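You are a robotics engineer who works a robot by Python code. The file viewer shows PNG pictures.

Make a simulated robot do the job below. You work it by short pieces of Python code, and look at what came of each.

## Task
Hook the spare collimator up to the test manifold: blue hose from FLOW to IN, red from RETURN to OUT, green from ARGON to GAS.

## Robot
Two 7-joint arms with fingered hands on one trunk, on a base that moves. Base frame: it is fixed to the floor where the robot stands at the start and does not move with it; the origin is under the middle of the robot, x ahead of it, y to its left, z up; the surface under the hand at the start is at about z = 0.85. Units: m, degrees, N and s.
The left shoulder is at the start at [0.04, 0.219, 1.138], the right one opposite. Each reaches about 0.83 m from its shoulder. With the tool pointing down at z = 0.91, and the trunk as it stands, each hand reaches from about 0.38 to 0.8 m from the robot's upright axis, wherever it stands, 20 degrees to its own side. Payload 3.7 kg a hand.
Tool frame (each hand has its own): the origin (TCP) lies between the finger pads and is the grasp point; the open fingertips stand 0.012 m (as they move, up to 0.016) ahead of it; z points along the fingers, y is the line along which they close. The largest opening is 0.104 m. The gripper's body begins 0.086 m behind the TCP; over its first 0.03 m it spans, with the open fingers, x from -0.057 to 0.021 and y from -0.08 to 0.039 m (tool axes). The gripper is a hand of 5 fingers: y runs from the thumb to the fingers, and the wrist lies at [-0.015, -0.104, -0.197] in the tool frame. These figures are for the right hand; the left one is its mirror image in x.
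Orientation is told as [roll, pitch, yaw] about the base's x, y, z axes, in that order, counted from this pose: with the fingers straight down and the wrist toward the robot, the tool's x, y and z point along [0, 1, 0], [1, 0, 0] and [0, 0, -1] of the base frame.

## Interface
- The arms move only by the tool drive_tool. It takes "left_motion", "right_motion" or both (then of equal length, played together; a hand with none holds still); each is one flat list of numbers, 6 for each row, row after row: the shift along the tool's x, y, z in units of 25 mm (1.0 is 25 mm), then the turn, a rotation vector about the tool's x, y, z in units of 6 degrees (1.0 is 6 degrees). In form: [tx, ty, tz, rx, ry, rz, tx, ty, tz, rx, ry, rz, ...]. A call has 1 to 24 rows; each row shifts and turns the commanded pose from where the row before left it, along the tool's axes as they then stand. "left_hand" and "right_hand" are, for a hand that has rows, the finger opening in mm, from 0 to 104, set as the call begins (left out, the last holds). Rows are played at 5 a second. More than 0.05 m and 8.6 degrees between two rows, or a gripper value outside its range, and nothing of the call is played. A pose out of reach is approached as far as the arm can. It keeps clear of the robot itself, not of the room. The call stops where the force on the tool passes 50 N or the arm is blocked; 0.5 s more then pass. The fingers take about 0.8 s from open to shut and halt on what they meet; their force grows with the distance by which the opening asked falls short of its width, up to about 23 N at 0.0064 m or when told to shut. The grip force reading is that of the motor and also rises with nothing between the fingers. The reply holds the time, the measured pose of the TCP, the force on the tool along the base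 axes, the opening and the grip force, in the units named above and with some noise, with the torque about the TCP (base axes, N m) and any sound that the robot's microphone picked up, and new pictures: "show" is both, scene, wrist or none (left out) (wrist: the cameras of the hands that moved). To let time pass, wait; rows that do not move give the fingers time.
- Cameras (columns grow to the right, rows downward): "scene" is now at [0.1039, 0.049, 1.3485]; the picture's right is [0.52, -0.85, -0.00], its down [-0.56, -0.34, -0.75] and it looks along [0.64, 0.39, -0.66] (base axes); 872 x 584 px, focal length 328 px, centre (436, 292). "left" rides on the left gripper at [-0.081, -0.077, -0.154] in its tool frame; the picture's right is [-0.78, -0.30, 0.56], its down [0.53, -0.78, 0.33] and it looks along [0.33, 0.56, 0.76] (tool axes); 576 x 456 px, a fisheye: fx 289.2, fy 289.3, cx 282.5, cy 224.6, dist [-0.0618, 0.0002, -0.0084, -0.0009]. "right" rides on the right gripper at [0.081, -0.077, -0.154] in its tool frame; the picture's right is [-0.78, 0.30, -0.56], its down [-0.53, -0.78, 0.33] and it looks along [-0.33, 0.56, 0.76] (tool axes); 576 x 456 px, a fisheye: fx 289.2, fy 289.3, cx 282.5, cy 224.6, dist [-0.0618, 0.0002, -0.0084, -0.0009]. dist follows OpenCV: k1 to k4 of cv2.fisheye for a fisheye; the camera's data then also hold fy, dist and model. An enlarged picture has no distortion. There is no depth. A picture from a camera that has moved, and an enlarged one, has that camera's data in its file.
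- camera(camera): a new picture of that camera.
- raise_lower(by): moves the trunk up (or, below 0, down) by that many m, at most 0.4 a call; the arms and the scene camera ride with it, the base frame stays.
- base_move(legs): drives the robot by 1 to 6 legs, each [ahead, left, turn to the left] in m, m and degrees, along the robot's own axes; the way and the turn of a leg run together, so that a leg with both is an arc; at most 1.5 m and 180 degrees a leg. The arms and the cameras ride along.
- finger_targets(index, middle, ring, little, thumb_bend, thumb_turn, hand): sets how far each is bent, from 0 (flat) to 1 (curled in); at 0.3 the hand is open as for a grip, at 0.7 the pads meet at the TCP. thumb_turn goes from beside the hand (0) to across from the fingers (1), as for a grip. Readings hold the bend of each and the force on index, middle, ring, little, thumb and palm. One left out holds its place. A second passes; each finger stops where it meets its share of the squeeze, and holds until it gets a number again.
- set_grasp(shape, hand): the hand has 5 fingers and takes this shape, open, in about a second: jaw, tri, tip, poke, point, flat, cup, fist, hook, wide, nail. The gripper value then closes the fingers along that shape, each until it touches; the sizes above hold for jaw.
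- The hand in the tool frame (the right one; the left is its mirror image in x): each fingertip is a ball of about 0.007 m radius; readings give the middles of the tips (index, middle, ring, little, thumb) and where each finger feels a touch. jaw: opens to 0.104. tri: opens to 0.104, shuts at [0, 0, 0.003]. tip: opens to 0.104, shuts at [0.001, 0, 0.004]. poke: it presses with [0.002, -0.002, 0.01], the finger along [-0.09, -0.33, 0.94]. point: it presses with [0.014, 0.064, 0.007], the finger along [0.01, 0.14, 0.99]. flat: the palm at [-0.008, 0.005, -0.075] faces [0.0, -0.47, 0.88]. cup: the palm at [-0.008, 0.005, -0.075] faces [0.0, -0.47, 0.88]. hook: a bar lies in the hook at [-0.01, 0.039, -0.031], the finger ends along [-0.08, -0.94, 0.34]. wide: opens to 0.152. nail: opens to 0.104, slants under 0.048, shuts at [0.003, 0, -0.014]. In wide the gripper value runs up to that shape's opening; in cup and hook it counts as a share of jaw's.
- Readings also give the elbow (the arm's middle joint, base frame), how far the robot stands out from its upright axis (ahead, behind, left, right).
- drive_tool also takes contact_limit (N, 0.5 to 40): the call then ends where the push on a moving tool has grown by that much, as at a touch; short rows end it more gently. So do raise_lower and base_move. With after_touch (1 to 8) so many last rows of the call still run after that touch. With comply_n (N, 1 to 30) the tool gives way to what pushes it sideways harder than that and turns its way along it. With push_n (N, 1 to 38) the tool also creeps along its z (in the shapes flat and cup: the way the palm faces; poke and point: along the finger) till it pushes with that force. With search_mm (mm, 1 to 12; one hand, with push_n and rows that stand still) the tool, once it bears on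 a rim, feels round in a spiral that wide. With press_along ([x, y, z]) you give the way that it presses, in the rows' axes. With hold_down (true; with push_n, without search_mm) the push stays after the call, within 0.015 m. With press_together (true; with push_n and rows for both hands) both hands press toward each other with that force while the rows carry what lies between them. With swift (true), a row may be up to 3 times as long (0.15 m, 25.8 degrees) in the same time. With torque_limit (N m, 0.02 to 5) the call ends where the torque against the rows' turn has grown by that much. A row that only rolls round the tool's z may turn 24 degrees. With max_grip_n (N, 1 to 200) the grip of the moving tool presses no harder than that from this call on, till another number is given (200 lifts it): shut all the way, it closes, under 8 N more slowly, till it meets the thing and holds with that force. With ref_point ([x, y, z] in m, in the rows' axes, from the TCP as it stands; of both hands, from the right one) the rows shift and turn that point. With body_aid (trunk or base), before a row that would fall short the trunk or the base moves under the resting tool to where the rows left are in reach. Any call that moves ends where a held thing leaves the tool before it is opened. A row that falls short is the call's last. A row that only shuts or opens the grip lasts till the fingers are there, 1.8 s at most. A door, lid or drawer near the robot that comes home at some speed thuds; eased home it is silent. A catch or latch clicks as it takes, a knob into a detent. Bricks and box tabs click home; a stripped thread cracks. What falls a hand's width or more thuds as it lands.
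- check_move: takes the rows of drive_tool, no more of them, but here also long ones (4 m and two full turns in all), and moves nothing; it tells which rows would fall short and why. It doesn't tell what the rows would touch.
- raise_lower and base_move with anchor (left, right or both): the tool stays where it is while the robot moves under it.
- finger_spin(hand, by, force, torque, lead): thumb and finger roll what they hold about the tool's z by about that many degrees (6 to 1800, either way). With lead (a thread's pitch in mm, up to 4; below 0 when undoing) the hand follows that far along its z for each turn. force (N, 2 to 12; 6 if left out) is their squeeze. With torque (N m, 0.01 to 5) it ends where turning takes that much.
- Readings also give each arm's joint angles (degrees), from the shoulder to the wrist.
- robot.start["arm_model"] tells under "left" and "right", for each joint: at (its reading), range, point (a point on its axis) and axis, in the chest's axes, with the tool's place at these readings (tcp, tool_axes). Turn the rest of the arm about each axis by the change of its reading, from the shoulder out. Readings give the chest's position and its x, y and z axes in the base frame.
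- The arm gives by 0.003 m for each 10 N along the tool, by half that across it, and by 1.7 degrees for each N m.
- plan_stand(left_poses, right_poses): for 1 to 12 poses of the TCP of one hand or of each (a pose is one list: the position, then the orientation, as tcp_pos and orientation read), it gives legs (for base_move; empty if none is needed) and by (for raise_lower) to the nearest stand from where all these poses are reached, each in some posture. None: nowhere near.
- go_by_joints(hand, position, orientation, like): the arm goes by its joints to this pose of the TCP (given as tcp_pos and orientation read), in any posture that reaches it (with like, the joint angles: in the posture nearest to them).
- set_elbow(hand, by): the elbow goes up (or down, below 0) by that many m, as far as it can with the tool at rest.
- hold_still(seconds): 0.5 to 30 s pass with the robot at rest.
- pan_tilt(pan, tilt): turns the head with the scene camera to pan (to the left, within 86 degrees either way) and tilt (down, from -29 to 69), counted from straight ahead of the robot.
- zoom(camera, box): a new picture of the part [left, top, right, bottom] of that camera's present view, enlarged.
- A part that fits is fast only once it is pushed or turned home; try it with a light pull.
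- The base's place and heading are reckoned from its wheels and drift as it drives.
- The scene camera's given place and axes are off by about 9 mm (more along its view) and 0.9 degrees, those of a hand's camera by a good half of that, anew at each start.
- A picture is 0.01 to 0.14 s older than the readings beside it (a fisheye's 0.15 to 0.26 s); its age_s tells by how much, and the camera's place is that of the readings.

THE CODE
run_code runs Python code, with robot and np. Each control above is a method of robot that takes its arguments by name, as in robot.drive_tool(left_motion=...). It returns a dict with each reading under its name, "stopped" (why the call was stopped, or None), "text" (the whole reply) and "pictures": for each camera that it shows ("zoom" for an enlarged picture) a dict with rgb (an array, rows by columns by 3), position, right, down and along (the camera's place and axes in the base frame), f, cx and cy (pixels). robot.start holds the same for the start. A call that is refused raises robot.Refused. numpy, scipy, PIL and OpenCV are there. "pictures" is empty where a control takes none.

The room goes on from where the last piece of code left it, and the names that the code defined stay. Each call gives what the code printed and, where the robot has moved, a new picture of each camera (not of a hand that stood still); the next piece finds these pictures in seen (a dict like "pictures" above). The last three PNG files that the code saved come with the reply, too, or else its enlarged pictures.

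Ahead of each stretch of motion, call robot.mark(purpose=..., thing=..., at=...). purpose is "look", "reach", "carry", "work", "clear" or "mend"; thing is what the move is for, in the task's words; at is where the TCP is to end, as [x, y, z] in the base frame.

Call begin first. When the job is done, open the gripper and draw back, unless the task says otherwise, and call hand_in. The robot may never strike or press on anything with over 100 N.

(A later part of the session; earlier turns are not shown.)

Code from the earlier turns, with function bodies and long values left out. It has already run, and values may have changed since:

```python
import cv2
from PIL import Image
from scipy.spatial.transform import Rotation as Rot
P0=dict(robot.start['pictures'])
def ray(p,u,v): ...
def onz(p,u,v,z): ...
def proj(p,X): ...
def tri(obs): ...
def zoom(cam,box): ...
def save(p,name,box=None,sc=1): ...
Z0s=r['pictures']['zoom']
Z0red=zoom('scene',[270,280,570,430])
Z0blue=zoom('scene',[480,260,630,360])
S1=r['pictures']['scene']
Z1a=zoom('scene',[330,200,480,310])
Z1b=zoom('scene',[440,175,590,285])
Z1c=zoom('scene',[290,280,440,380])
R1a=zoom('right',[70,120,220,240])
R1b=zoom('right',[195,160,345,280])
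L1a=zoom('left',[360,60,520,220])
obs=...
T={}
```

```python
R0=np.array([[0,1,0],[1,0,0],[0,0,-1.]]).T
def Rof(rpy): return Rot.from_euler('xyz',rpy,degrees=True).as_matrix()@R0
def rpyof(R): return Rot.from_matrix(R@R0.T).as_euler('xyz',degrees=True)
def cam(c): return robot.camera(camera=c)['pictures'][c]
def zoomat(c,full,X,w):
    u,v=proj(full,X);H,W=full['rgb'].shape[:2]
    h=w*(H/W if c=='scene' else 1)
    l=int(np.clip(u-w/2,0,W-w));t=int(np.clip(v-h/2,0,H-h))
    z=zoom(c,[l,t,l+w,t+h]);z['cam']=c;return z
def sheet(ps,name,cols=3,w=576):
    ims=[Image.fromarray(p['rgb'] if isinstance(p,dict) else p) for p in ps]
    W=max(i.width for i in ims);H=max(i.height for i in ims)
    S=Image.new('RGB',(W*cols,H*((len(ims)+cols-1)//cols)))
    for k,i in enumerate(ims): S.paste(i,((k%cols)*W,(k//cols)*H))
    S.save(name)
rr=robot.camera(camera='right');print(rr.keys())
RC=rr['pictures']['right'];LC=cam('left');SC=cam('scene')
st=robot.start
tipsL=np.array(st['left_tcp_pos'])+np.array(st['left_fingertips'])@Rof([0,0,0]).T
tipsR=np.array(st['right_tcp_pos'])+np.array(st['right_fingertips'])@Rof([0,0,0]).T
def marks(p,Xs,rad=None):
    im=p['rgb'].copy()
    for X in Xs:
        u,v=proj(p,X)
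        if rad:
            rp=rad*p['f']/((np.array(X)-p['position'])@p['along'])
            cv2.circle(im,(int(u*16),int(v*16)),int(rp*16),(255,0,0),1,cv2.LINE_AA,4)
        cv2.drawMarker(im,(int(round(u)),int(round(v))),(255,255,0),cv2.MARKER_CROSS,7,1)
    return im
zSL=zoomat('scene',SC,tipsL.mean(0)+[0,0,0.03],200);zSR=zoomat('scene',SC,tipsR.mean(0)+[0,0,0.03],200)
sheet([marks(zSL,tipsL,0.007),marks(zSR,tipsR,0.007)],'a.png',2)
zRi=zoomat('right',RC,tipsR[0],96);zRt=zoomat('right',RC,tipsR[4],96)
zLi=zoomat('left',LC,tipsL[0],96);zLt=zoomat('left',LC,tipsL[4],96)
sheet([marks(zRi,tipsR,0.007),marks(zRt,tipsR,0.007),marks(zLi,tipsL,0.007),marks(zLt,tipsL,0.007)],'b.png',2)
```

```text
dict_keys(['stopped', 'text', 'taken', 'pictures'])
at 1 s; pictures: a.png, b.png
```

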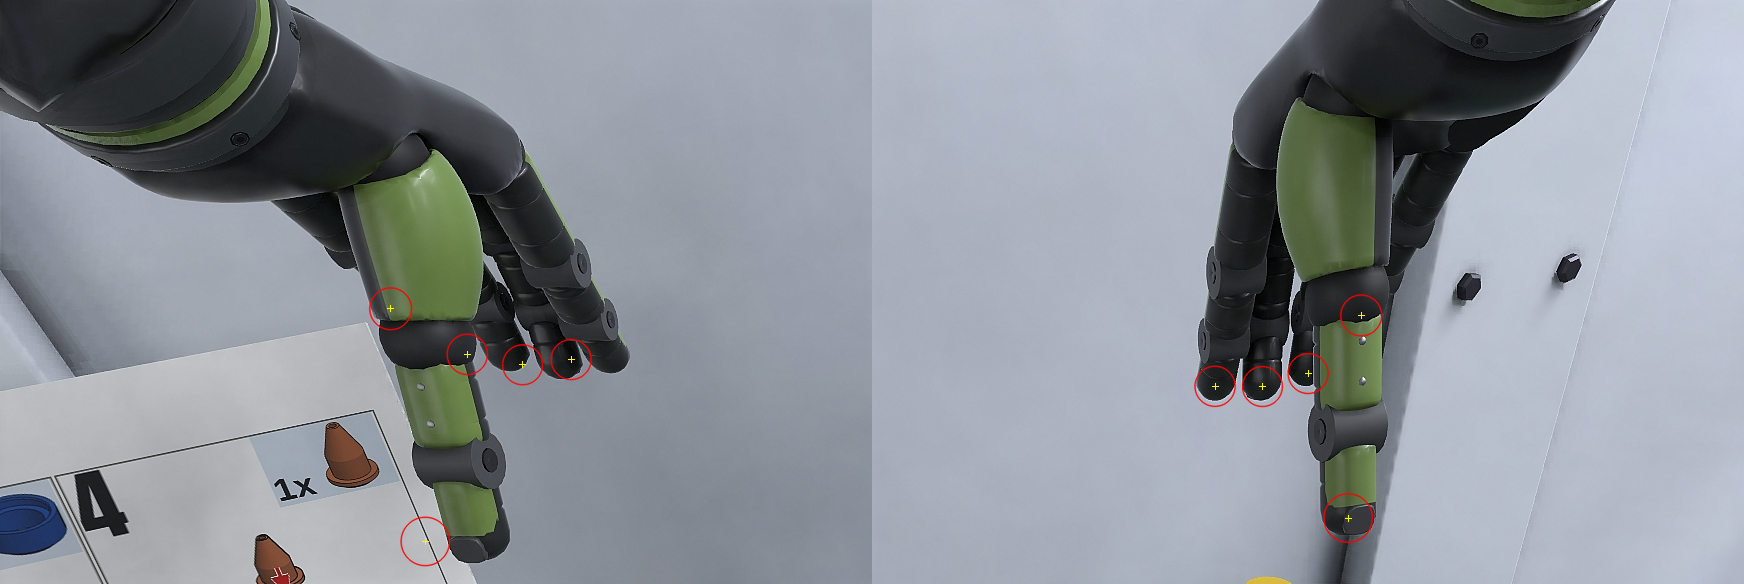

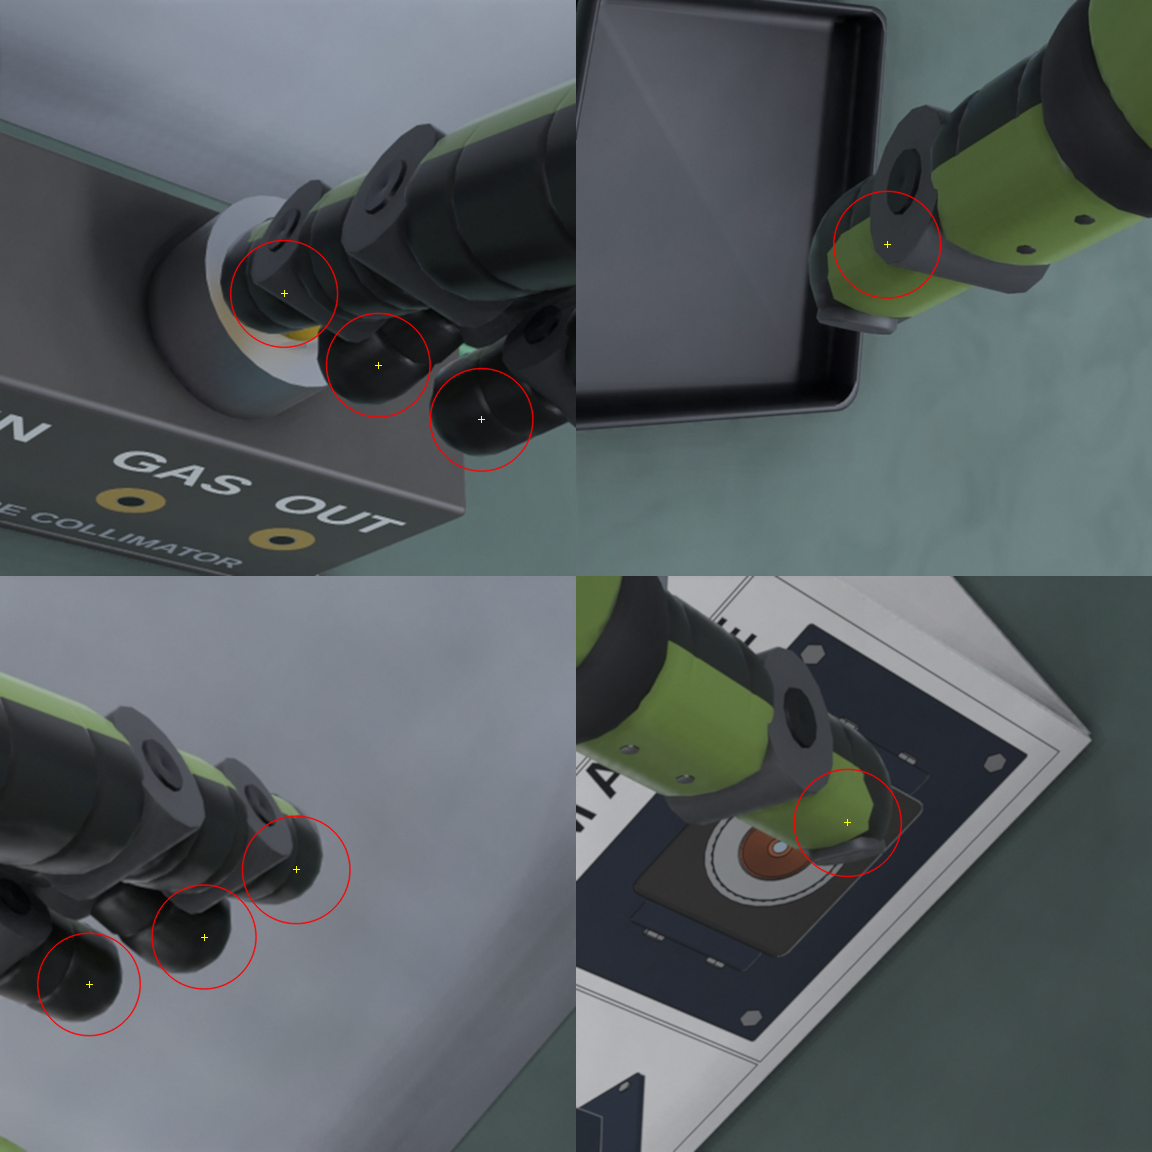

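```python
from scipy.optimize import least_squares
from scipy import ndimage as ndi
def find_port(p,uv,rmax=60,dbg=None):
    # gold ring with dark hole near uv: returns the centre of the hole
    im=p['rgb'].astype(float);u,v=int(uv[0]),int(uv[1])
    l,t=max(0,u-rmax),max(0,v-rmax);c=im[t:v+rmax,l:u+rmax]
    g=ndi.gaussian_filter((c[...,0]+c[...,1])/2-c[...,2],0.7)
    thr=(np.percentile(g,99)+np.median(g))/2
    m=g>thr;lab,n=ndi.label(m);best=None
    for i in range(1,n+1):
        mi=lab==i;fi=ndi.binary_fill_holes(mi);h=fi&~mi
        if h.sum()<4: continue
        cy,cx=ndi.center_of_mass(fi);d=np.hypot(cx+l-uv[0],cy+t-uv[1])
        if best is None or d<best[0]:
            hy,hx=ndi.center_of_mass(h);best=(d,np.array([cx+l,cy+t]),np.array([hx+l,hy+t]),fi.sum(),h.sum())
    return best
OBS=[]  # (pic, cam, stand, name, u, v, sigma_m)
def add(p,c,name,u,v,sig=0.0005,stand=0): OBS.append((p,c,stand,name,float(u),float(v),sig))
ports=['FLOW','RETURN','ARGON','IN','GAS','OUT']
cams={id(Z0s):'scene',id(Z0blue):'scene',id(Z0red):'scene',id(Z1a):'scene',id(Z1b):'scene',id(Z1c):'scene',id(R1a):'right',id(R1b):'right',id(L1a):'left',id(P0['right']):'right',id(P0['left']):'left'}
for k,o in obs.items():
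    for p,u,v in o:
        if k in ports:
            b=find_port(p,(u,v),40);print(k,cams[id(p)],(u,v),b)
            if b is not None and b[0]<3: u,v=b[1]+0.5
            add(p,cams[id(p)],k,u,v,0.0004)
        else: add(p,cams[id(p)],k,u+.5,v+.5,0.0008 if 'bolt' in k else 0.0015)
KNOWN={}
for nm,tp in (('L',tipsL),('R',tipsR)):
    for i in range(5): KNOWN[f'tip{nm}{i}']=tp[i]
for p,c,lst in [(zSL,'scene',[('tipL0',609,354),('tipL1',557,358),('tipL2',507,349),('tipL4',481,536)]),
 (zSR,'scene',[('tipR0',344,382),('tipR1',391,381),('tipR2',436,366),('tipR4',477,510)]),
 (zRi,'right',[('tipR0',273,283),('tipR1',368,354),('tipR2',480,405)]),(zRt,'right',[('tipR4',290,268)]),
 (zLi,'left',[('tipL0',270,276),('tipL1',178,344),('tipL2',72,394)]),(zLt,'left',[('tipL4',262,232)])]:
    for n,u,v in lst: add(p,c,n,u,v,0.002)
CAL={c:np.zeros(6) for c in ('scene','left','right')}
def fix(p,c,cal=None):
    e=(cal or CAL)[c];A=np.array([p['right'],p['down'],p['along']]).T
    U,_,Vt=np.linalg.svd(A);A=U@Vt
    B=A@Rot.from_rotvec(e[3:]).as_matrix()
    q=dict(p);q['position']=np.array(p['position'])+A@e[:3];q['right'],q['down'],q['along']=B.T;return q
def BA(OBS,T,same_z=(),verbose=True):
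    names=sorted({o[3] for o in OBS if o[3] not in KNOWN});cs=['scene','left','right']
    pre=[]
    for p,c,s,n,u,v,sg in OBS:
        o,d=ray(p,u,v);A=np.array([p['right'],p['down'],p['along']]).T
        dc=np.linalg.solve(A,d);U,_,Vt=np.linalg.svd(A);pre.append((o,U@Vt,dc/np.linalg.norm(dc)))
    def res(x):
        cal={c:x[6*i:6*i+6] for i,c in enumerate(cs)};X={n:x[18+3*i:21+3*i] for i,n in enumerate(names)};X.update(KNOWN)
        Rm={c:Rot.from_rotvec(cal[c][3:]).as_matrix() for c in cs};r=[]
        for (p,c,s,n,u,v,sg),(o,A,dc) in zip(OBS,pre):
            d=A@Rm[c]@dc;w=X[n]-o-A@cal[c][:3];r+=list((w-d*(w@d))/sg)
        r+=list(cal['scene']/[.006,.006,.012,.01,.01,.01])
        for c in cs[1:]: r+=list(cal[c]/[.003,.003,.006,.006,.006,.006])
        for grp,sg in same_z:
            z=np.array([X[n][2] for n in grp]);r+=list((z-z.mean())/sg)
        return np.array(r)
    x0=np.concatenate([CAL[c] for c in cs]+[T[n] for n in names])
    sol=least_squares(res,x0,loss='soft_l1',x_scale=0.01);x=sol.x
    cov=np.linalg.inv(sol.jac.T@sol.jac);sd=np.sqrt(np.diag(cov))
    for i,c in enumerate(cs): CAL[c]=x[6*i:6*i+6]; print(c,CAL[c][:3]*1000,np.degrees(CAL[c][3:]),sd[6*i:6*i+3]*1000,np.degrees(sd[6*i+3:6*i+6]))
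    rr=res(x)
    for i,n in enumerate(names):
        T[n]=x[18+3*i:21+3*i]
        if verbose: print(n,T[n],sd[18+3*i:21+3*i]*1000,[round(float(np.linalg.norm(rr[3*j:3*j+3])*o[6]*1000),1) for j,o in enumerate(OBS) if o[3]==n])
    print([(o[3],o[1],round(float(np.linalg.norm(rr[3*j:3*j+3])*o[6]*1000),1)) for j,o in enumerate(OBS) if o[3] in KNOWN])
SZ=[(ports[:3],0.0001),(ports[3:],0.0001),(['m_boltFL','m_boltBL','m_boltFR','c_boltFL'],0.0003),(['m_topFL','m_topBL','m_topFR','m_topBR'],0.0005),(['c_topFL','c_topBL','c_topFR'],0.0005),(['gtip','btipL','rtipR'],0.001)]
BA(OBS,T,SZ)
```

```text
FLOW scene (186, 238) (np.float64(0.6333415169359199), array([186.3391, 237.4651]), array([186.3855, 237.7349]), np.int64(516), np.int64(83))
FLOW scene (383, 412) (np.float64(0.977848116916322), array([382.0877, 411.6479]), array([382.5908, 412.1231]), np.int64(1744), np.int64(325))
FLOW right (227, 366) (np.float64(1.3323050855926144), array([225.8152, 365.3906]), array([225.7604, 366.5625]), np.int64(617), np.int64(96))
FLOW left (208, 431) None
RETURN scene (270, 249) (np.float64(0.4990296370967643), array([270.381 , 248.6777]), array([270.5   , 249.0556]), np.int64(546), np.int64(90))
RETURN scene (517, 368) (np.float64(0.4441915386253411), array([516.5881, 368.1661]), array([517.0769, 368.7525]), np.int64(1607), np.int64(299))
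RETURN right (347, 397) (np.float64(0.07485659520666882), array([346.9253, 396.996 ]), array([346.0909, 397.0341]), np.int64(495), np.int64(88))
RETURN left (266, 368) None
ARGON scene (358, 260) (np.float64(0.7561729141846656), array([357.2825, 260.2386]), array([356.9709, 260.6311]), np.int64(570), np.int64(103))
ARGON scene (645, 327) (np.float64(0.9947298244322192), array([644.0055, 327.0191]), array([644.4221, 327.3737]), np.int64(1467), np.int64(289))
ARGON right (451, 424) (np.float64(0.5830864952288135), array([451.0329, 423.4178]), array([450.9615, 424.0385]), np.int64(426), np.int64(52))
ARGON left (327, 305) None
IN scene (555, 287) (np.float64(0.5449808003738342), array([554.8169, 286.4867]), array([555.0244, 286.9512]), np.int64(639), np.int64(123))
IN scene (314, 378) (np.float64(0.5129921167195622), array([313.6401, 377.6345]), array([314.2362, 378.1339]), np.int64(1253), np.int64(254))
IN right (197, 349) (np.float64(0.7707321878041005), array([196.5779, 348.3551]), array([196.4609, 349.0696]), np.int64(642), np.int64(115))
IN left (470, 150) (np.float64(1.33990315202665), array([469.1287, 148.982 ]), array([469.6667, 149.9444]), np.int64(334), np.int64(18))
GAS scene (651, 300) (np.float64(0.8479941023576916), array([650.7171, 299.2006]), array([650.8626, 299.8473]), np.int64(668), np.int64(131))
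GAS scene (422, 343) (np.float64(0.4324200890032612), array([421.6363, 342.7661]), array([422.1857, 343.1097]), np.int64(1163), np.int64(237))
GAS right (303, 376) (np.float64(0.42101999194106177), array([302.878, 375.597]), array([302.8791, 376.4396]), np.int64(541), np.int64(91))
GAS left (541, 73) (np.float64(1.0319573009939902), array([540.1226,  72.4568]), array([541.3077,  72.6923]), np.int64(359), np.int64(13))
OUT scene (750, 313) (np.float64(0.5602366885508884), array([749.765 , 312.4915]), array([750.1223, 312.9496]), np.int64(702), np.int64(139))
OUT scene (525, 310) (np.float64(0.7333972010103007), array([524.4588, 309.5051]), array([525.0502, 309.8676]), np.int64(1079), np.int64(219))
OUT right (398, 401) (np.float64(0.9505842758156244), array([398.0508, 400.0508]), array([397.974 , 400.8442]), np.int64(453), np.int64(77))
scene [ -4.2363   1.4789 -13.1849] [-0.5655 -0.2027  0.3926] [1.5147 1.3831 0.8556] [0.1213 0.1404 0.0526]
left [ 2.0169  0.7469 -6.2866] [-0.0456  0.3828  0.1154] [1.5353 1.3038 2.561 ] [0.2297 0.3117 0.136 ]
right [2.0644 1.0659 5.0773] [ 0.0747 -0.2906  0.0338] [1.3694 1.3754 1.8246] [0.2389 0.221  0.142 ]
ARGON [ 0.6889 -0.1062  0.9024] [2.8265 0.892  2.3874] [0.3, 0.2, 0.2, 1.0]
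FLOW [0.65   0.0071 0.9024] [2.605  0.7675 2.3858] [0.4, 0.2, 0.2, 0.2]
GAS [ 0.7508 -0.2854  0.9029] [3.4061 1.6156 2.5988] [0.1, 0.0, 0.1, 0.2]
IN [ 0.7312 -0.2288  0.9029] [3.2526 1.3497 2.5964] [0.1, 0.1, 0.1, 0.2]
OUT [ 0.7702 -0.3419  0.9029] [3.5556 1.9113 2.6002] [0.1, 0.1, 0.0]
RETURN [ 0.6696 -0.0497  0.9024] [2.7181 0.7879 2.3868] [0.0, 0.2, 0.2, 0.4]
btipL [0.586  0.1839 0.8607] [2.8227 1.4668 3.1142] [0.5, 0.7, 2.0, 0.5]
c_boltFL [ 0.7255 -0.1828  0.8594] [3.3214 1.2741 2.8008] [0.5, 0.2, 0.3, 0.2]
c_topBL [ 0.7948 -0.1724  0.956 ] [3.8339 1.5887 2.5915] [1.0, 1.0, 0.6, 0.7]
c_topFL [ 0.7221 -0.1981  0.9559] [3.3178 1.5503 2.5839] [0.5, 0.6, 0.4, 0.3]
c_topFR [ 0.7835 -0.3735  0.9559] [4.008  2.5068 2.6138] [0.3, 0.4, 0.6]
gtip [0.7351 0.1357 0.8608] [3.6725 1.4429 3.125 ] [0.2, 0.5, 0.4, 0.7]
m_boltBL [0.7101 0.075  0.8594] [3.2336 1.023  2.8041] [0.3, 0.2, 0.2]
m_boltFL [0.6441 0.0527 0.8594] [2.8376 0.9159 2.7936] [0.3, 0.3, 0.5, 0.5]
m_boltFR [ 0.7128 -0.1459  0.8594] [3.2768 1.1581 2.8049] [1.2, 0.5, 0.4]
m_topBL [0.7125 0.0637 0.956 ] [3.0738 1.1709 2.3569] [0.6, 0.5, 0.6, 0.4]
m_topBR [ 0.7743 -0.1124  0.9561] [3.4719 1.2935 2.3629] [0.8, 0.0, 0.3, 0.8]
m_topFL [0.6395 0.0387 0.9561] [2.6761 1.152  2.3558] [0.5, 0.7, 1.0, 1.8]
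m_topFR [ 0.702  -0.1379  0.956 ] [3.0951 1.3152 2.3593] [0.9, 0.1, 1.1, 1.1]
rtipR [0.4816 0.0456 0.8605] [2.4246 1.0802 3.1285] [0.7, 0.6, 2.1, 1.6]
[('tipL0', 'scene', 1.4), ('tipL1', 'scene', 1.4), ('tipL2', 'scene', 1.3), ('tipL4', 'scene', 1.7), ('tipR0', 'scene', 2.1), ('tipR1', 'scene', 1.9), ('tipR2', 'scene', 1.7), ('tipR4', 'scene', 1.1), ('tipR0', 'right', 0.7), ('tipR1', 'right', 1.1), ('tipR2', 'right', 1.2), ('tipR4', 'right', 1.3), ('tipL0', 'left', 1.8), ('tipL1', 'left', 1.6), ('tipL2', 'left', 1.0), ('tipL4', 'left', 3.1)]
at 1 s; pictures: none, as the robot has not moved
```

```python
BY=np.radians(19.0);BO=np.array([T['FLOW'][0],T['FLOW'][1],0])
def Rz(a): return np.array([[np.cos(a),-np.sin(a),0],[np.sin(a),np.cos(a),0],[0,0,1]])
# bench frame: X into the faces, Y to the left, origin under FLOW
def tob(X): return (np.array(X)-BO)@Rz(BY)
def frb(X): return np.array(X)@Rz(BY).T+BO
for n in T: print(n,tob(T[n]))
def projN(p,X):
    d=X-p['position'];c=np.stack([d@p['right'],d@p['down'],d@p['along']],-1)
    if p.get('model')=='fisheye':
        r=np.hypot(c[...,0],c[...,1])+1e-12;th=np.arctan2(r,c[...,2]);k=p['dist']
        td=th*(1+k[0]*th**2+k[1]*th**4+k[2]*th**6+k[3]*th**8);td=np.where(th>1.25,9,td)
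        return np.stack([p['cx']+p['f']*td*c[...,0]/r,p['cy']+p['fy']*td*c[...,1]/r],-1)
    z=np.maximum(c[...,2],1e-6)
    return np.stack([p['cx']+p['f']*c[...,0]/z,p['cy']+p.get('fy',p['f'])*c[...,1]/z],-1)
def ortho(p,z=0.856,xr=(-0.5,0.25),yr=(-0.65,0.85),res=0.001,grid=0.1):
    xs=np.arange(xr[1],xr[0],-res);ys=np.arange(yr[1],yr[0],-res)
    G=np.stack([*np.meshgrid(xs,ys,indexing='ij'),np.full((len(xs),len(ys)),z)],-1)
    uv=(projN(p,frb(G))-0.5).astype(np.float32)
    im=cv2.remap(p['rgb'],uv[...,0],uv[...,1],cv2.INTER_CUBIC)
    if grid:
        for x in np.arange(np.ceil(xr[0]/grid)*grid,xr[1],grid):
            r=int(round((xr[1]-x)/res));im[min(r,len(xs)-1),::3]=(255,255,0);cv2.putText(im,f'{x:.2f}',(2,r-2),0,0.4,(255,255,0),1)
        for y in np.arange(np.ceil(yr[0]/grid)*grid,yr[1],grid):
            c=int(round((yr[1]-y)/res));im[::3,min(c,len(ys)-1)]=(255,255,0);cv2.putText(im,f'{y:.2f}',(c+2,12),0,0.4,(255,255,0),1)
    return im
save(ortho(fix(SC,'scene')),'a.png');save(ortho(fix(LC,'left')),'b.png');save(ortho(fix(RC,'right')),'c.png')
print('robot',tob([0,0,0]))
```

```text
FLOW [0.     0.     0.9024]
RETURN [ 0.0001 -0.0601  0.9024]
ARGON [-0.0001 -0.1198  0.9024]
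IN [-0.     -0.2495  0.9029]
GAS [ 0.0001 -0.3094  0.9029]
OUT [ 0.0001 -0.3691  0.9029]
gtip [0.1224 0.0938 0.8608]
m_boltFL [0.0093 0.045  0.8594]
m_boltBL [0.079  0.0446 0.8594]
m_boltFR [ 0.0096 -0.1651  0.8594]
c_boltFL [ 0.0096 -0.2042  0.8594]
m_topFL [0.0003 0.0333 0.9561]
m_topBL [0.0776 0.0332 0.956 ]
m_topFR [ 0.0019 -0.154   0.956 ]
m_topBR [ 0.0787 -0.1535  0.9561]
c_topFL [ 0.0014 -0.2175  0.9559]
c_topBL [ 0.0784 -0.2169  0.956 ]
c_topFR [ 0.0023 -0.4033  0.9559]
btipL [-0.003   0.188   0.8607]
rtipR [-0.1467  0.0912  0.8605]
robot [-0.6169  0.2049  0.    ]
at 1 s; pictures: a.png, b.png, c.png
```

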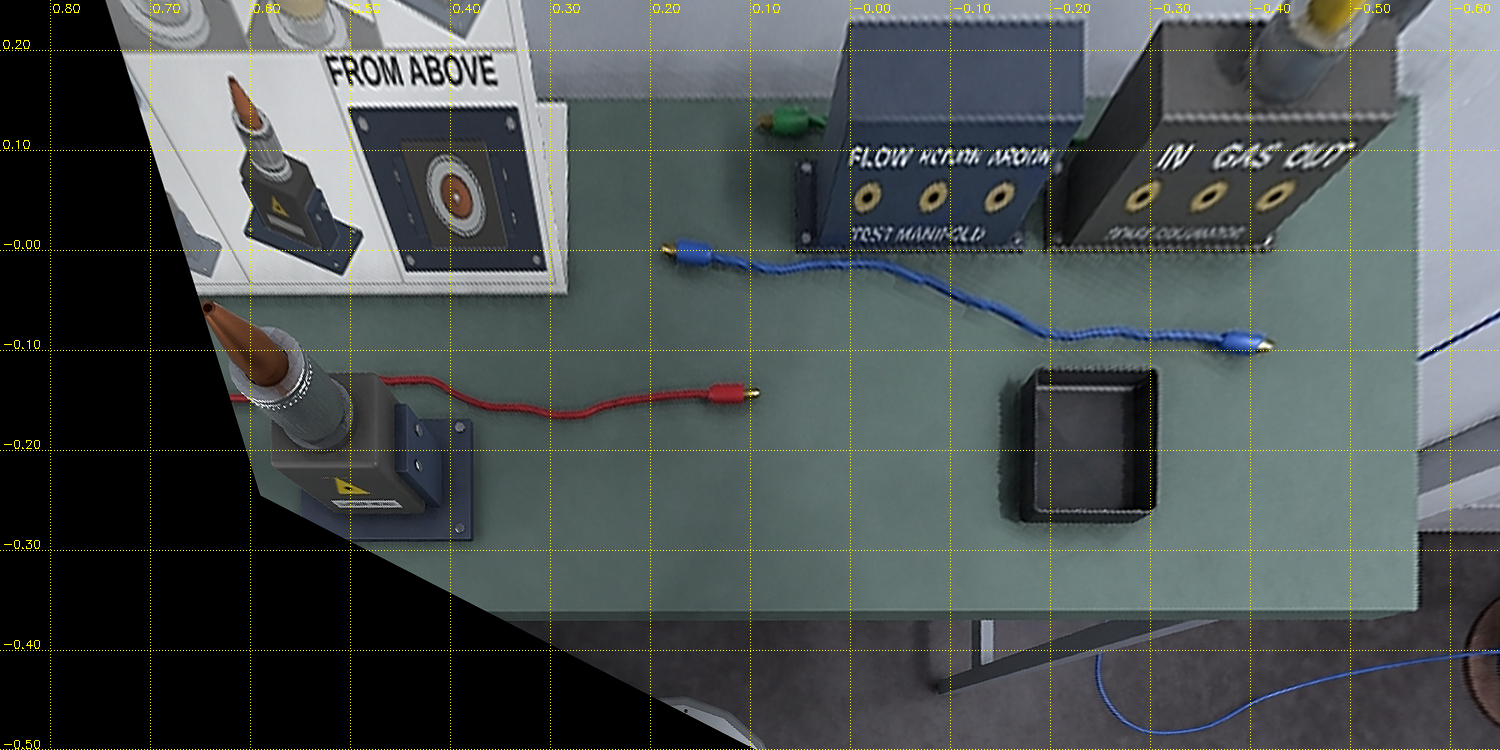

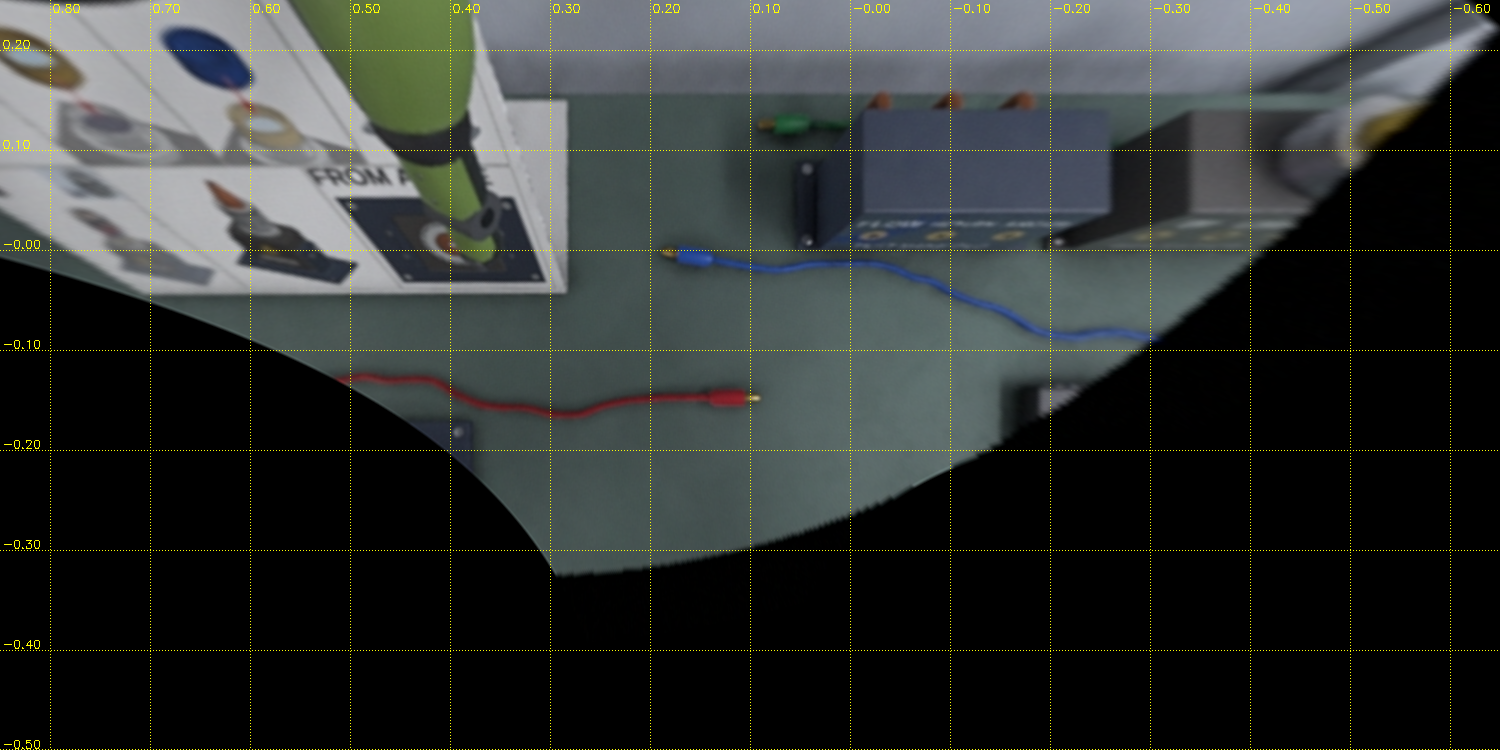

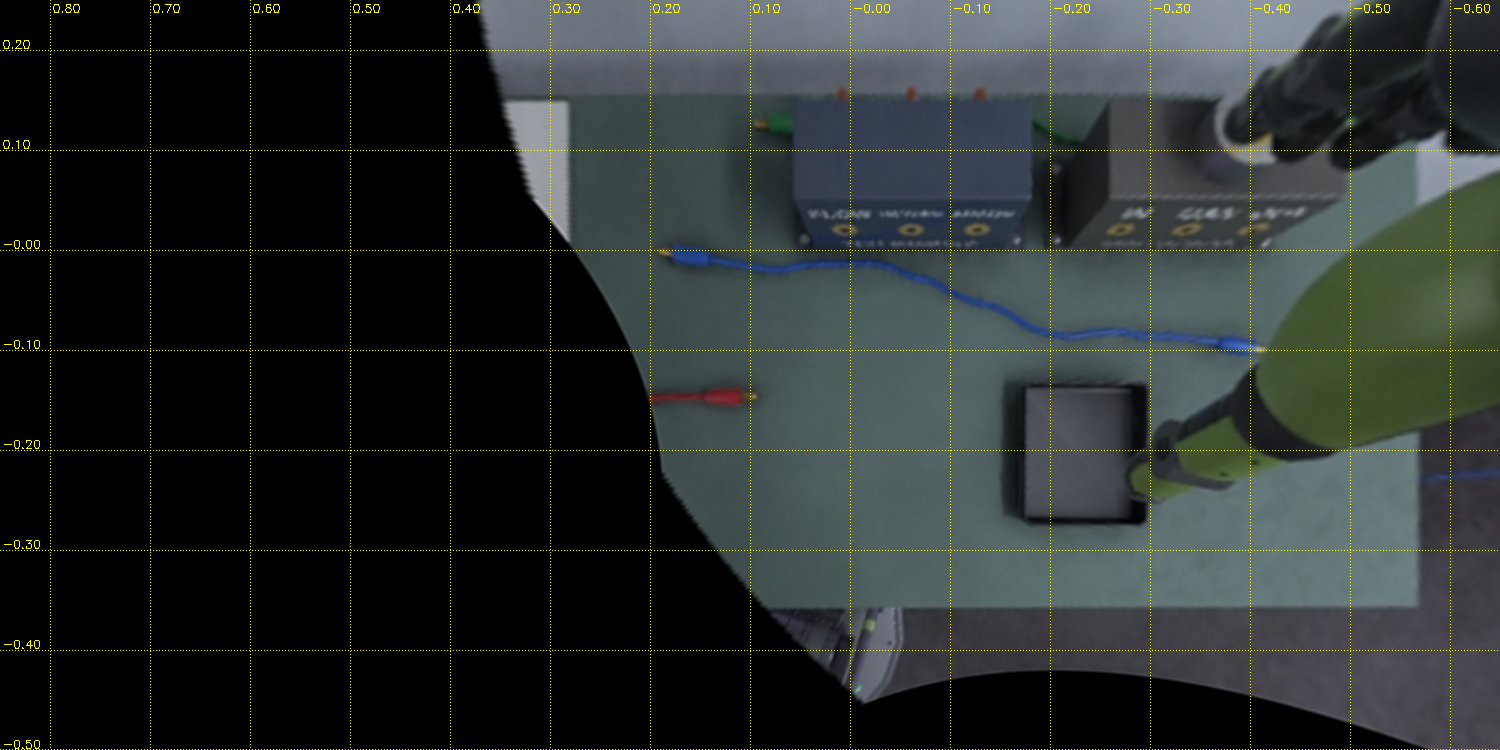

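```python
za=zoom('right',[30,330,160,456]);zb=zoom('right',[330,130,560,360]);zc=zoom('scene',[500,20,740,260]);zd=zoom('scene',[380,340,740,584])
sheet([za,zb],'a.png',2);sheet([zc,zd],'b.png',2)
le=zoom('left',[140,280,316,456]);save(le,'c.png')
print(tob(tri([(fix(SC,'scene'),554,120),(fix(RC,'right'),413,165)])[0]),tob(tri([(fix(SC,'scene'),578,116),(fix(RC,'right'),430,179)])[0]))
print('leg foot',tob(onz(fix(SC,'scene'),570,459,0)))
for z in (0.15,0.25,0.35): print(z,onz(fix(SC,'scene'),440,562,z),onz(fix(SC,'scene'),497,583,z),onz(fix(RC,'right'),115,425,z),onz(fix(RC,'right'),115,445,z))
```

```text
[ 0.1662 -0.5282  1.104 ] [ 0.1688 -0.6137  1.1013]
leg foot [-0.3086 -0.5232  0.    ]
0.15 [ 0.27   -0.0337  0.15  ] [ 0.2029 -0.1826  0.15  ] [ 0.0662 -0.2472  0.15  ] [-0.0461 -0.2706  0.15  ]
0.25 [ 0.2563 -0.0315  0.25  ] [ 0.1948 -0.168   0.25  ] [ 0.1018 -0.2352  0.25  ] [-0.0011 -0.2566  0.25  ]
0.35 [ 0.2427 -0.0293  0.35  ] [ 0.1868 -0.1534  0.35  ] [ 0.1374 -0.2231  0.35  ] [ 0.044  -0.2426  0.35  ]
at 1 s; pictures: a.png, b.png, c.png
```

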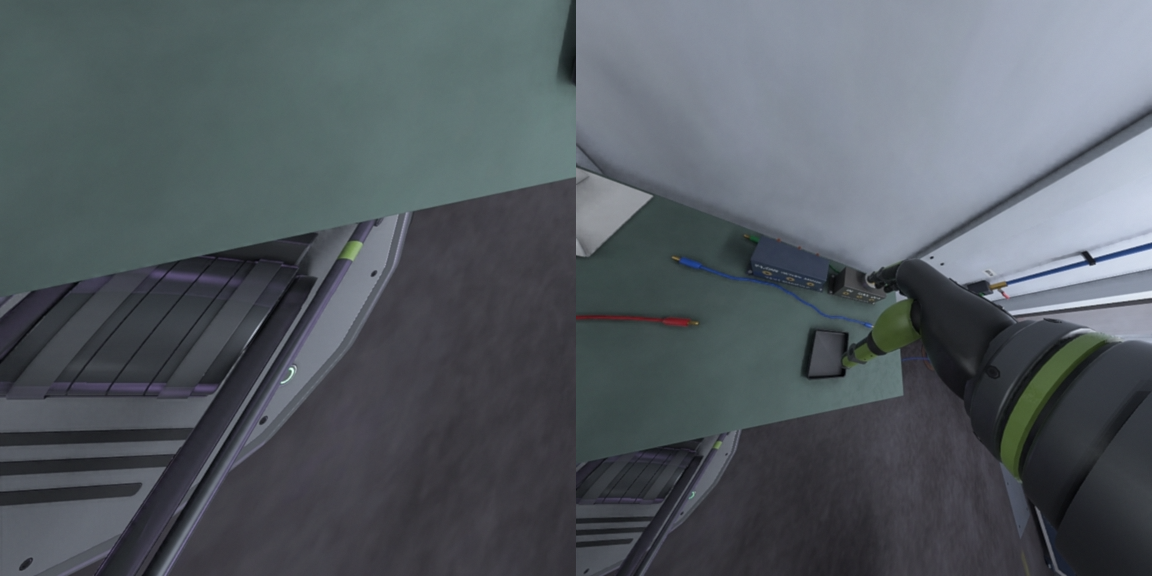

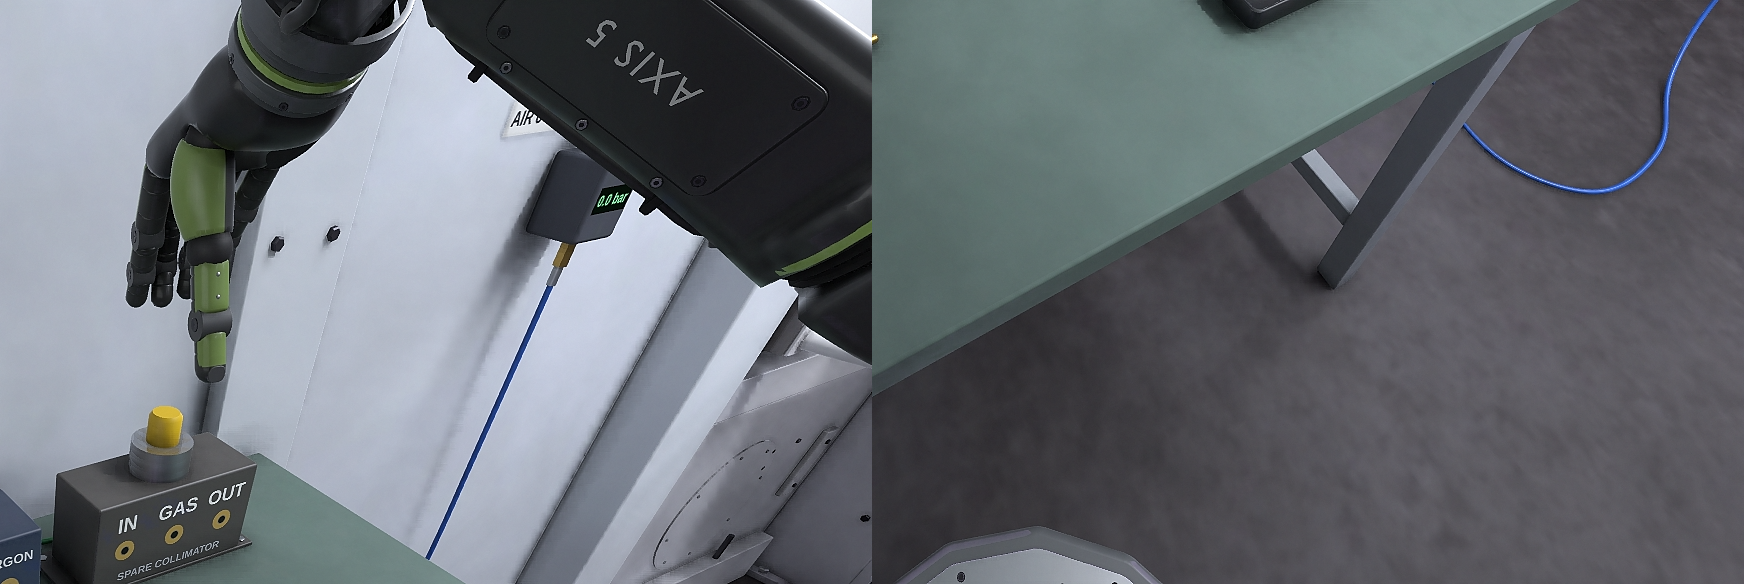

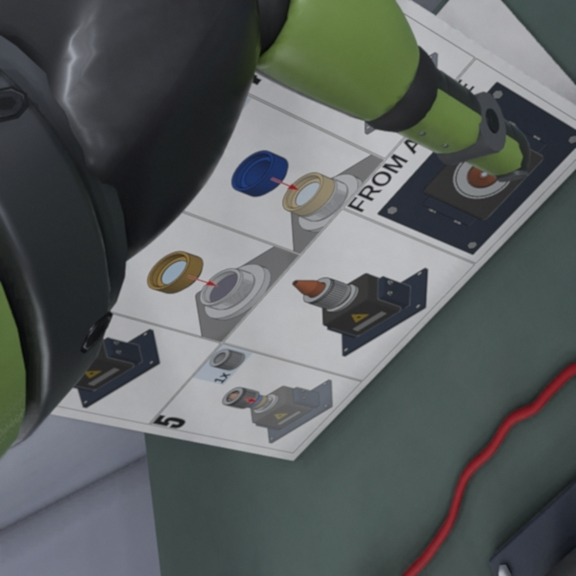

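```python
a=ortho(fix(Z1c,'scene'),z=0.8605,xr=(-0.175,-0.12),yr=(0.08,0.17),res=0.000125,grid=0.01)
b=ortho(fix(Z0blue,'scene'),z=0.8605,xr=(-0.035,0.02),yr=(0.11,0.20),res=0.000125,grid=0.01)
c=ortho(fix(Z1b,'scene'),z=0.8605,xr=(-0.125,-0.07),yr=(-0.43,-0.34),res=0.000125,grid=0.01)
d=ortho(fix(Z0blue,'scene'),z=0.8605,xr=(0.095,0.15),yr=(0.015,0.105),res=0.000125,grid=0.01)
sheet([a,b,c,d],'a.png',2)
AM=robot.start['arm_model']
def fk(h,q,full=False):
    m=AM[h];R=np.eye(3);t=np.zeros(3);pts=[];axs=[]
    for i in range(7):
        p=R@np.array(m['point'][i])+t;a=R@np.array(m['axis'][i]);a/=np.linalg.norm(a);pts.append(p);axs.append(a)
        Q=Rot.from_rotvec(a*np.radians(q[i]-m['at'][i])).as_matrix();R=Q@R;t=Q@(t-p)+p
    P=R@np.array(m['tcp'])+t;Rt=R@np.array(m['tool_axes']).T
    return (P,Rt,np.array(pts),np.array(axs)) if full else (P,Rt)
def ik(h,P,R,q0,n=60,center=0.0):
    q=np.array(q0,float);rg=np.array(AM[h]['range'])
    for it in range(n):
        p,r,pts,axs=fk(h,q,True);e=np.r_[P-p,0.3*Rot.from_matrix(R@r.T).as_rotvec()]
        J=np.vstack([np.cross(axs,p-pts).T,0.3*axs.T]);Ji=J.T@np.linalg.inv(J@J.T+1e-4*np.eye(6))
        mg=np.minimum(q-rg[:,0],rg[:,1]-q);g=np.where(mg<25,(25-mg)/25,0)*np.sign(rg.mean(1)-q)
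        dq=np.degrees(Ji@e)+(np.eye(7)-np.linalg.pinv(J)@J)@g*4*(it<n-8)
        dq*=min(1,15/np.abs(dq).max());q=np.clip(q+dq,rg[:,0],rg[:,1])
        if np.abs(dq).max()<0.02: break
    p,r,pts,axs=fk(h,q,True)
    return q,np.linalg.norm(P-p)+0.3*np.linalg.norm(Rot.from_matrix(R@r.T).as_rotvec()),np.minimum(q-rg[:,0],rg[:,1]-q).min(),pts
def toolR(h,az,tilt=8,roll=0):
    # pin points along azimuth az (deg); roll: about the pin, + brings the wrist over the plug
    a=np.array([np.cos(np.radians(az)),np.sin(np.radians(az)),0]);up=np.array([0,0,1.]);t=np.radians(tilt);s=1 if h=='right' else -1
    x=s*(a*np.cos(t)+up*np.sin(t));z=-up*np.cos(t)+a*np.sin(t);R=np.array([x,np.cross(z,x),z]).T
    return Rot.from_rotvec(a*np.radians(roll)*s).as_matrix()@R
print(toolR('right',0,8,30)@[-0.015,-0.104,-0.197],toolR('left',0,8,30)@[0.015,-0.104,-0.197])
def tochest(stand,Pb,Rb):
    x,y,hd,z=stand;Q=Rz(np.radians(hd));return Q.T@(np.array(Pb)-[x,y,z]),Q.T@Rb
def seq(h,stand,poses,q0=None,steps=6,show=True):
    q=np.array(q0 if q0 is not None else AM[h]['at']);out=[]
    for nm,Pb,Rb in poses:
        P,R=tochest(stand,Pb,Rb);p0,r0=fk(h,q);w=Rot.from_matrix(R@r0.T).as_rotvec()
        for s in np.linspace(0,1,steps+1)[1:]:
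            q,e,mg,pts=ik(h,p0+(P-p0)*s,Rot.from_rotvec(w*s).as_matrix()@r0,q,25 if s<1 else 50)
        out.append((e,mg,q))
        if show: print(f'{nm:10s} err {e:.3f} margin {mg:5.1f}',np.round(q),'elbow',np.round(Rz(np.radians(stand[2]))@pts[3]+[stand[0],stand[1],stand[3]],2))
    return out
st0=(-0.617,0.205,-19,1.1377)
for roll in (0,25):
  seq('right',st0,[('blueL',[-0.005,0.155,0.865],toolR('right',83)),('FLOW',[-0.02,0,0.905],toolR('right',0,8,roll)),('RET',[-0.02,-0.06,0.905],toolR('right',0,8,roll)),('ARG',[-0.02,-0.12,0.905],toolR('right',0,8,roll)),('IN',[-0.02,-0.25,0.905],toolR('right',0,8,roll)),('OUT',[-0.02,-0.37,0.905],toolR('right',0,8,roll))])
  seq('left',st0,[('redR',[-0.147,0.125,0.865],toolR('left',-90)),('FLOW',[-0.02,0,0.905],toolR('left',0,8,roll))])
```

```text
[-0.0423 -0.0064  0.2191] [-0.0423  0.0064  0.2191]
blueL      err 0.000 margin  15.4 [  81.   -8.  -92.   53. -124.   57. -118.] elbow [-0.34 -0.06  1.09]
FLOW       err 0.000 margin   4.6 [  86.  -18.  -93.   25. -126.   95.  -63.] elbow [-0.34  0.    1.12]
RET        err 0.000 margin  14.3 [  88.   -9.  -99.   34. -120.   93.  -63.] elbow [-0.34 -0.05  1.13]
ARG        err 0.000 margin  21.2 [  89.   -2.  -99.   36. -121.   90.  -67.] elbow [-0.34 -0.09  1.13]
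IN         err 0.000 margin  19.4 [  88.    4.  -99.   21. -120.   79.  -83.] elbow [-0.35 -0.12  1.12]
OUT        err 0.037 margin  15.0 [  87.   12. -104.   17. -114.   69.  -93.] elbow [-0.37 -0.16  1.12]
redR       err 0.000 margin  22.9 [ 72.  32. -86. 116.  37. -92. 104.] elbow [-0.21  0.46  1.06]
FLOW       err 0.108 margin   5.3 [  90.  -17. -104.   17.   75. -110.  146.] elbow [-0.26  0.2   1.13]
blueL      err 0.000 margin  15.4 [  81.   -8.  -92.   53. -124.   57. -118.] elbow [-0.34 -0.06  1.09]
FLOW       err 0.000 margin  18.6 [  86.   -4.  -82.   36. -113.   90.  -65.] elbow [-0.34 -0.08  1.12]
RET        err 0.000 margin  24.4 [  86.    1.  -81.   36. -113.   89.  -70.] elbow [-0.35 -0.11  1.12]
ARG        err 0.000 margin  27.6 [  86.    5.  -81.   31. -112.   86.  -79.] elbow [-0.36 -0.12  1.12]
IN         err 0.023 margin   0.0 [  88.    3.  -82.    2. -108.   78. -104.] elbow [-0.35 -0.11  1.13]
OUT        err 0.079 margin  15.0 [  87.   19.  -86.   17. -105.   77. -105.] elbow [-0.39 -0.19  1.12]
redR       err 0.000 margin  22.9 [ 72.  32. -86. 116.  37. -92. 104.] elbow [-0.21  0.46  1.06]
FLOW       err 0.000 margin   7.0 [ 88. -16. -89.  16.  76. -94. 145.] elbow [-0.26  0.2   1.13]
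at 1 s; pictures: a.png
```

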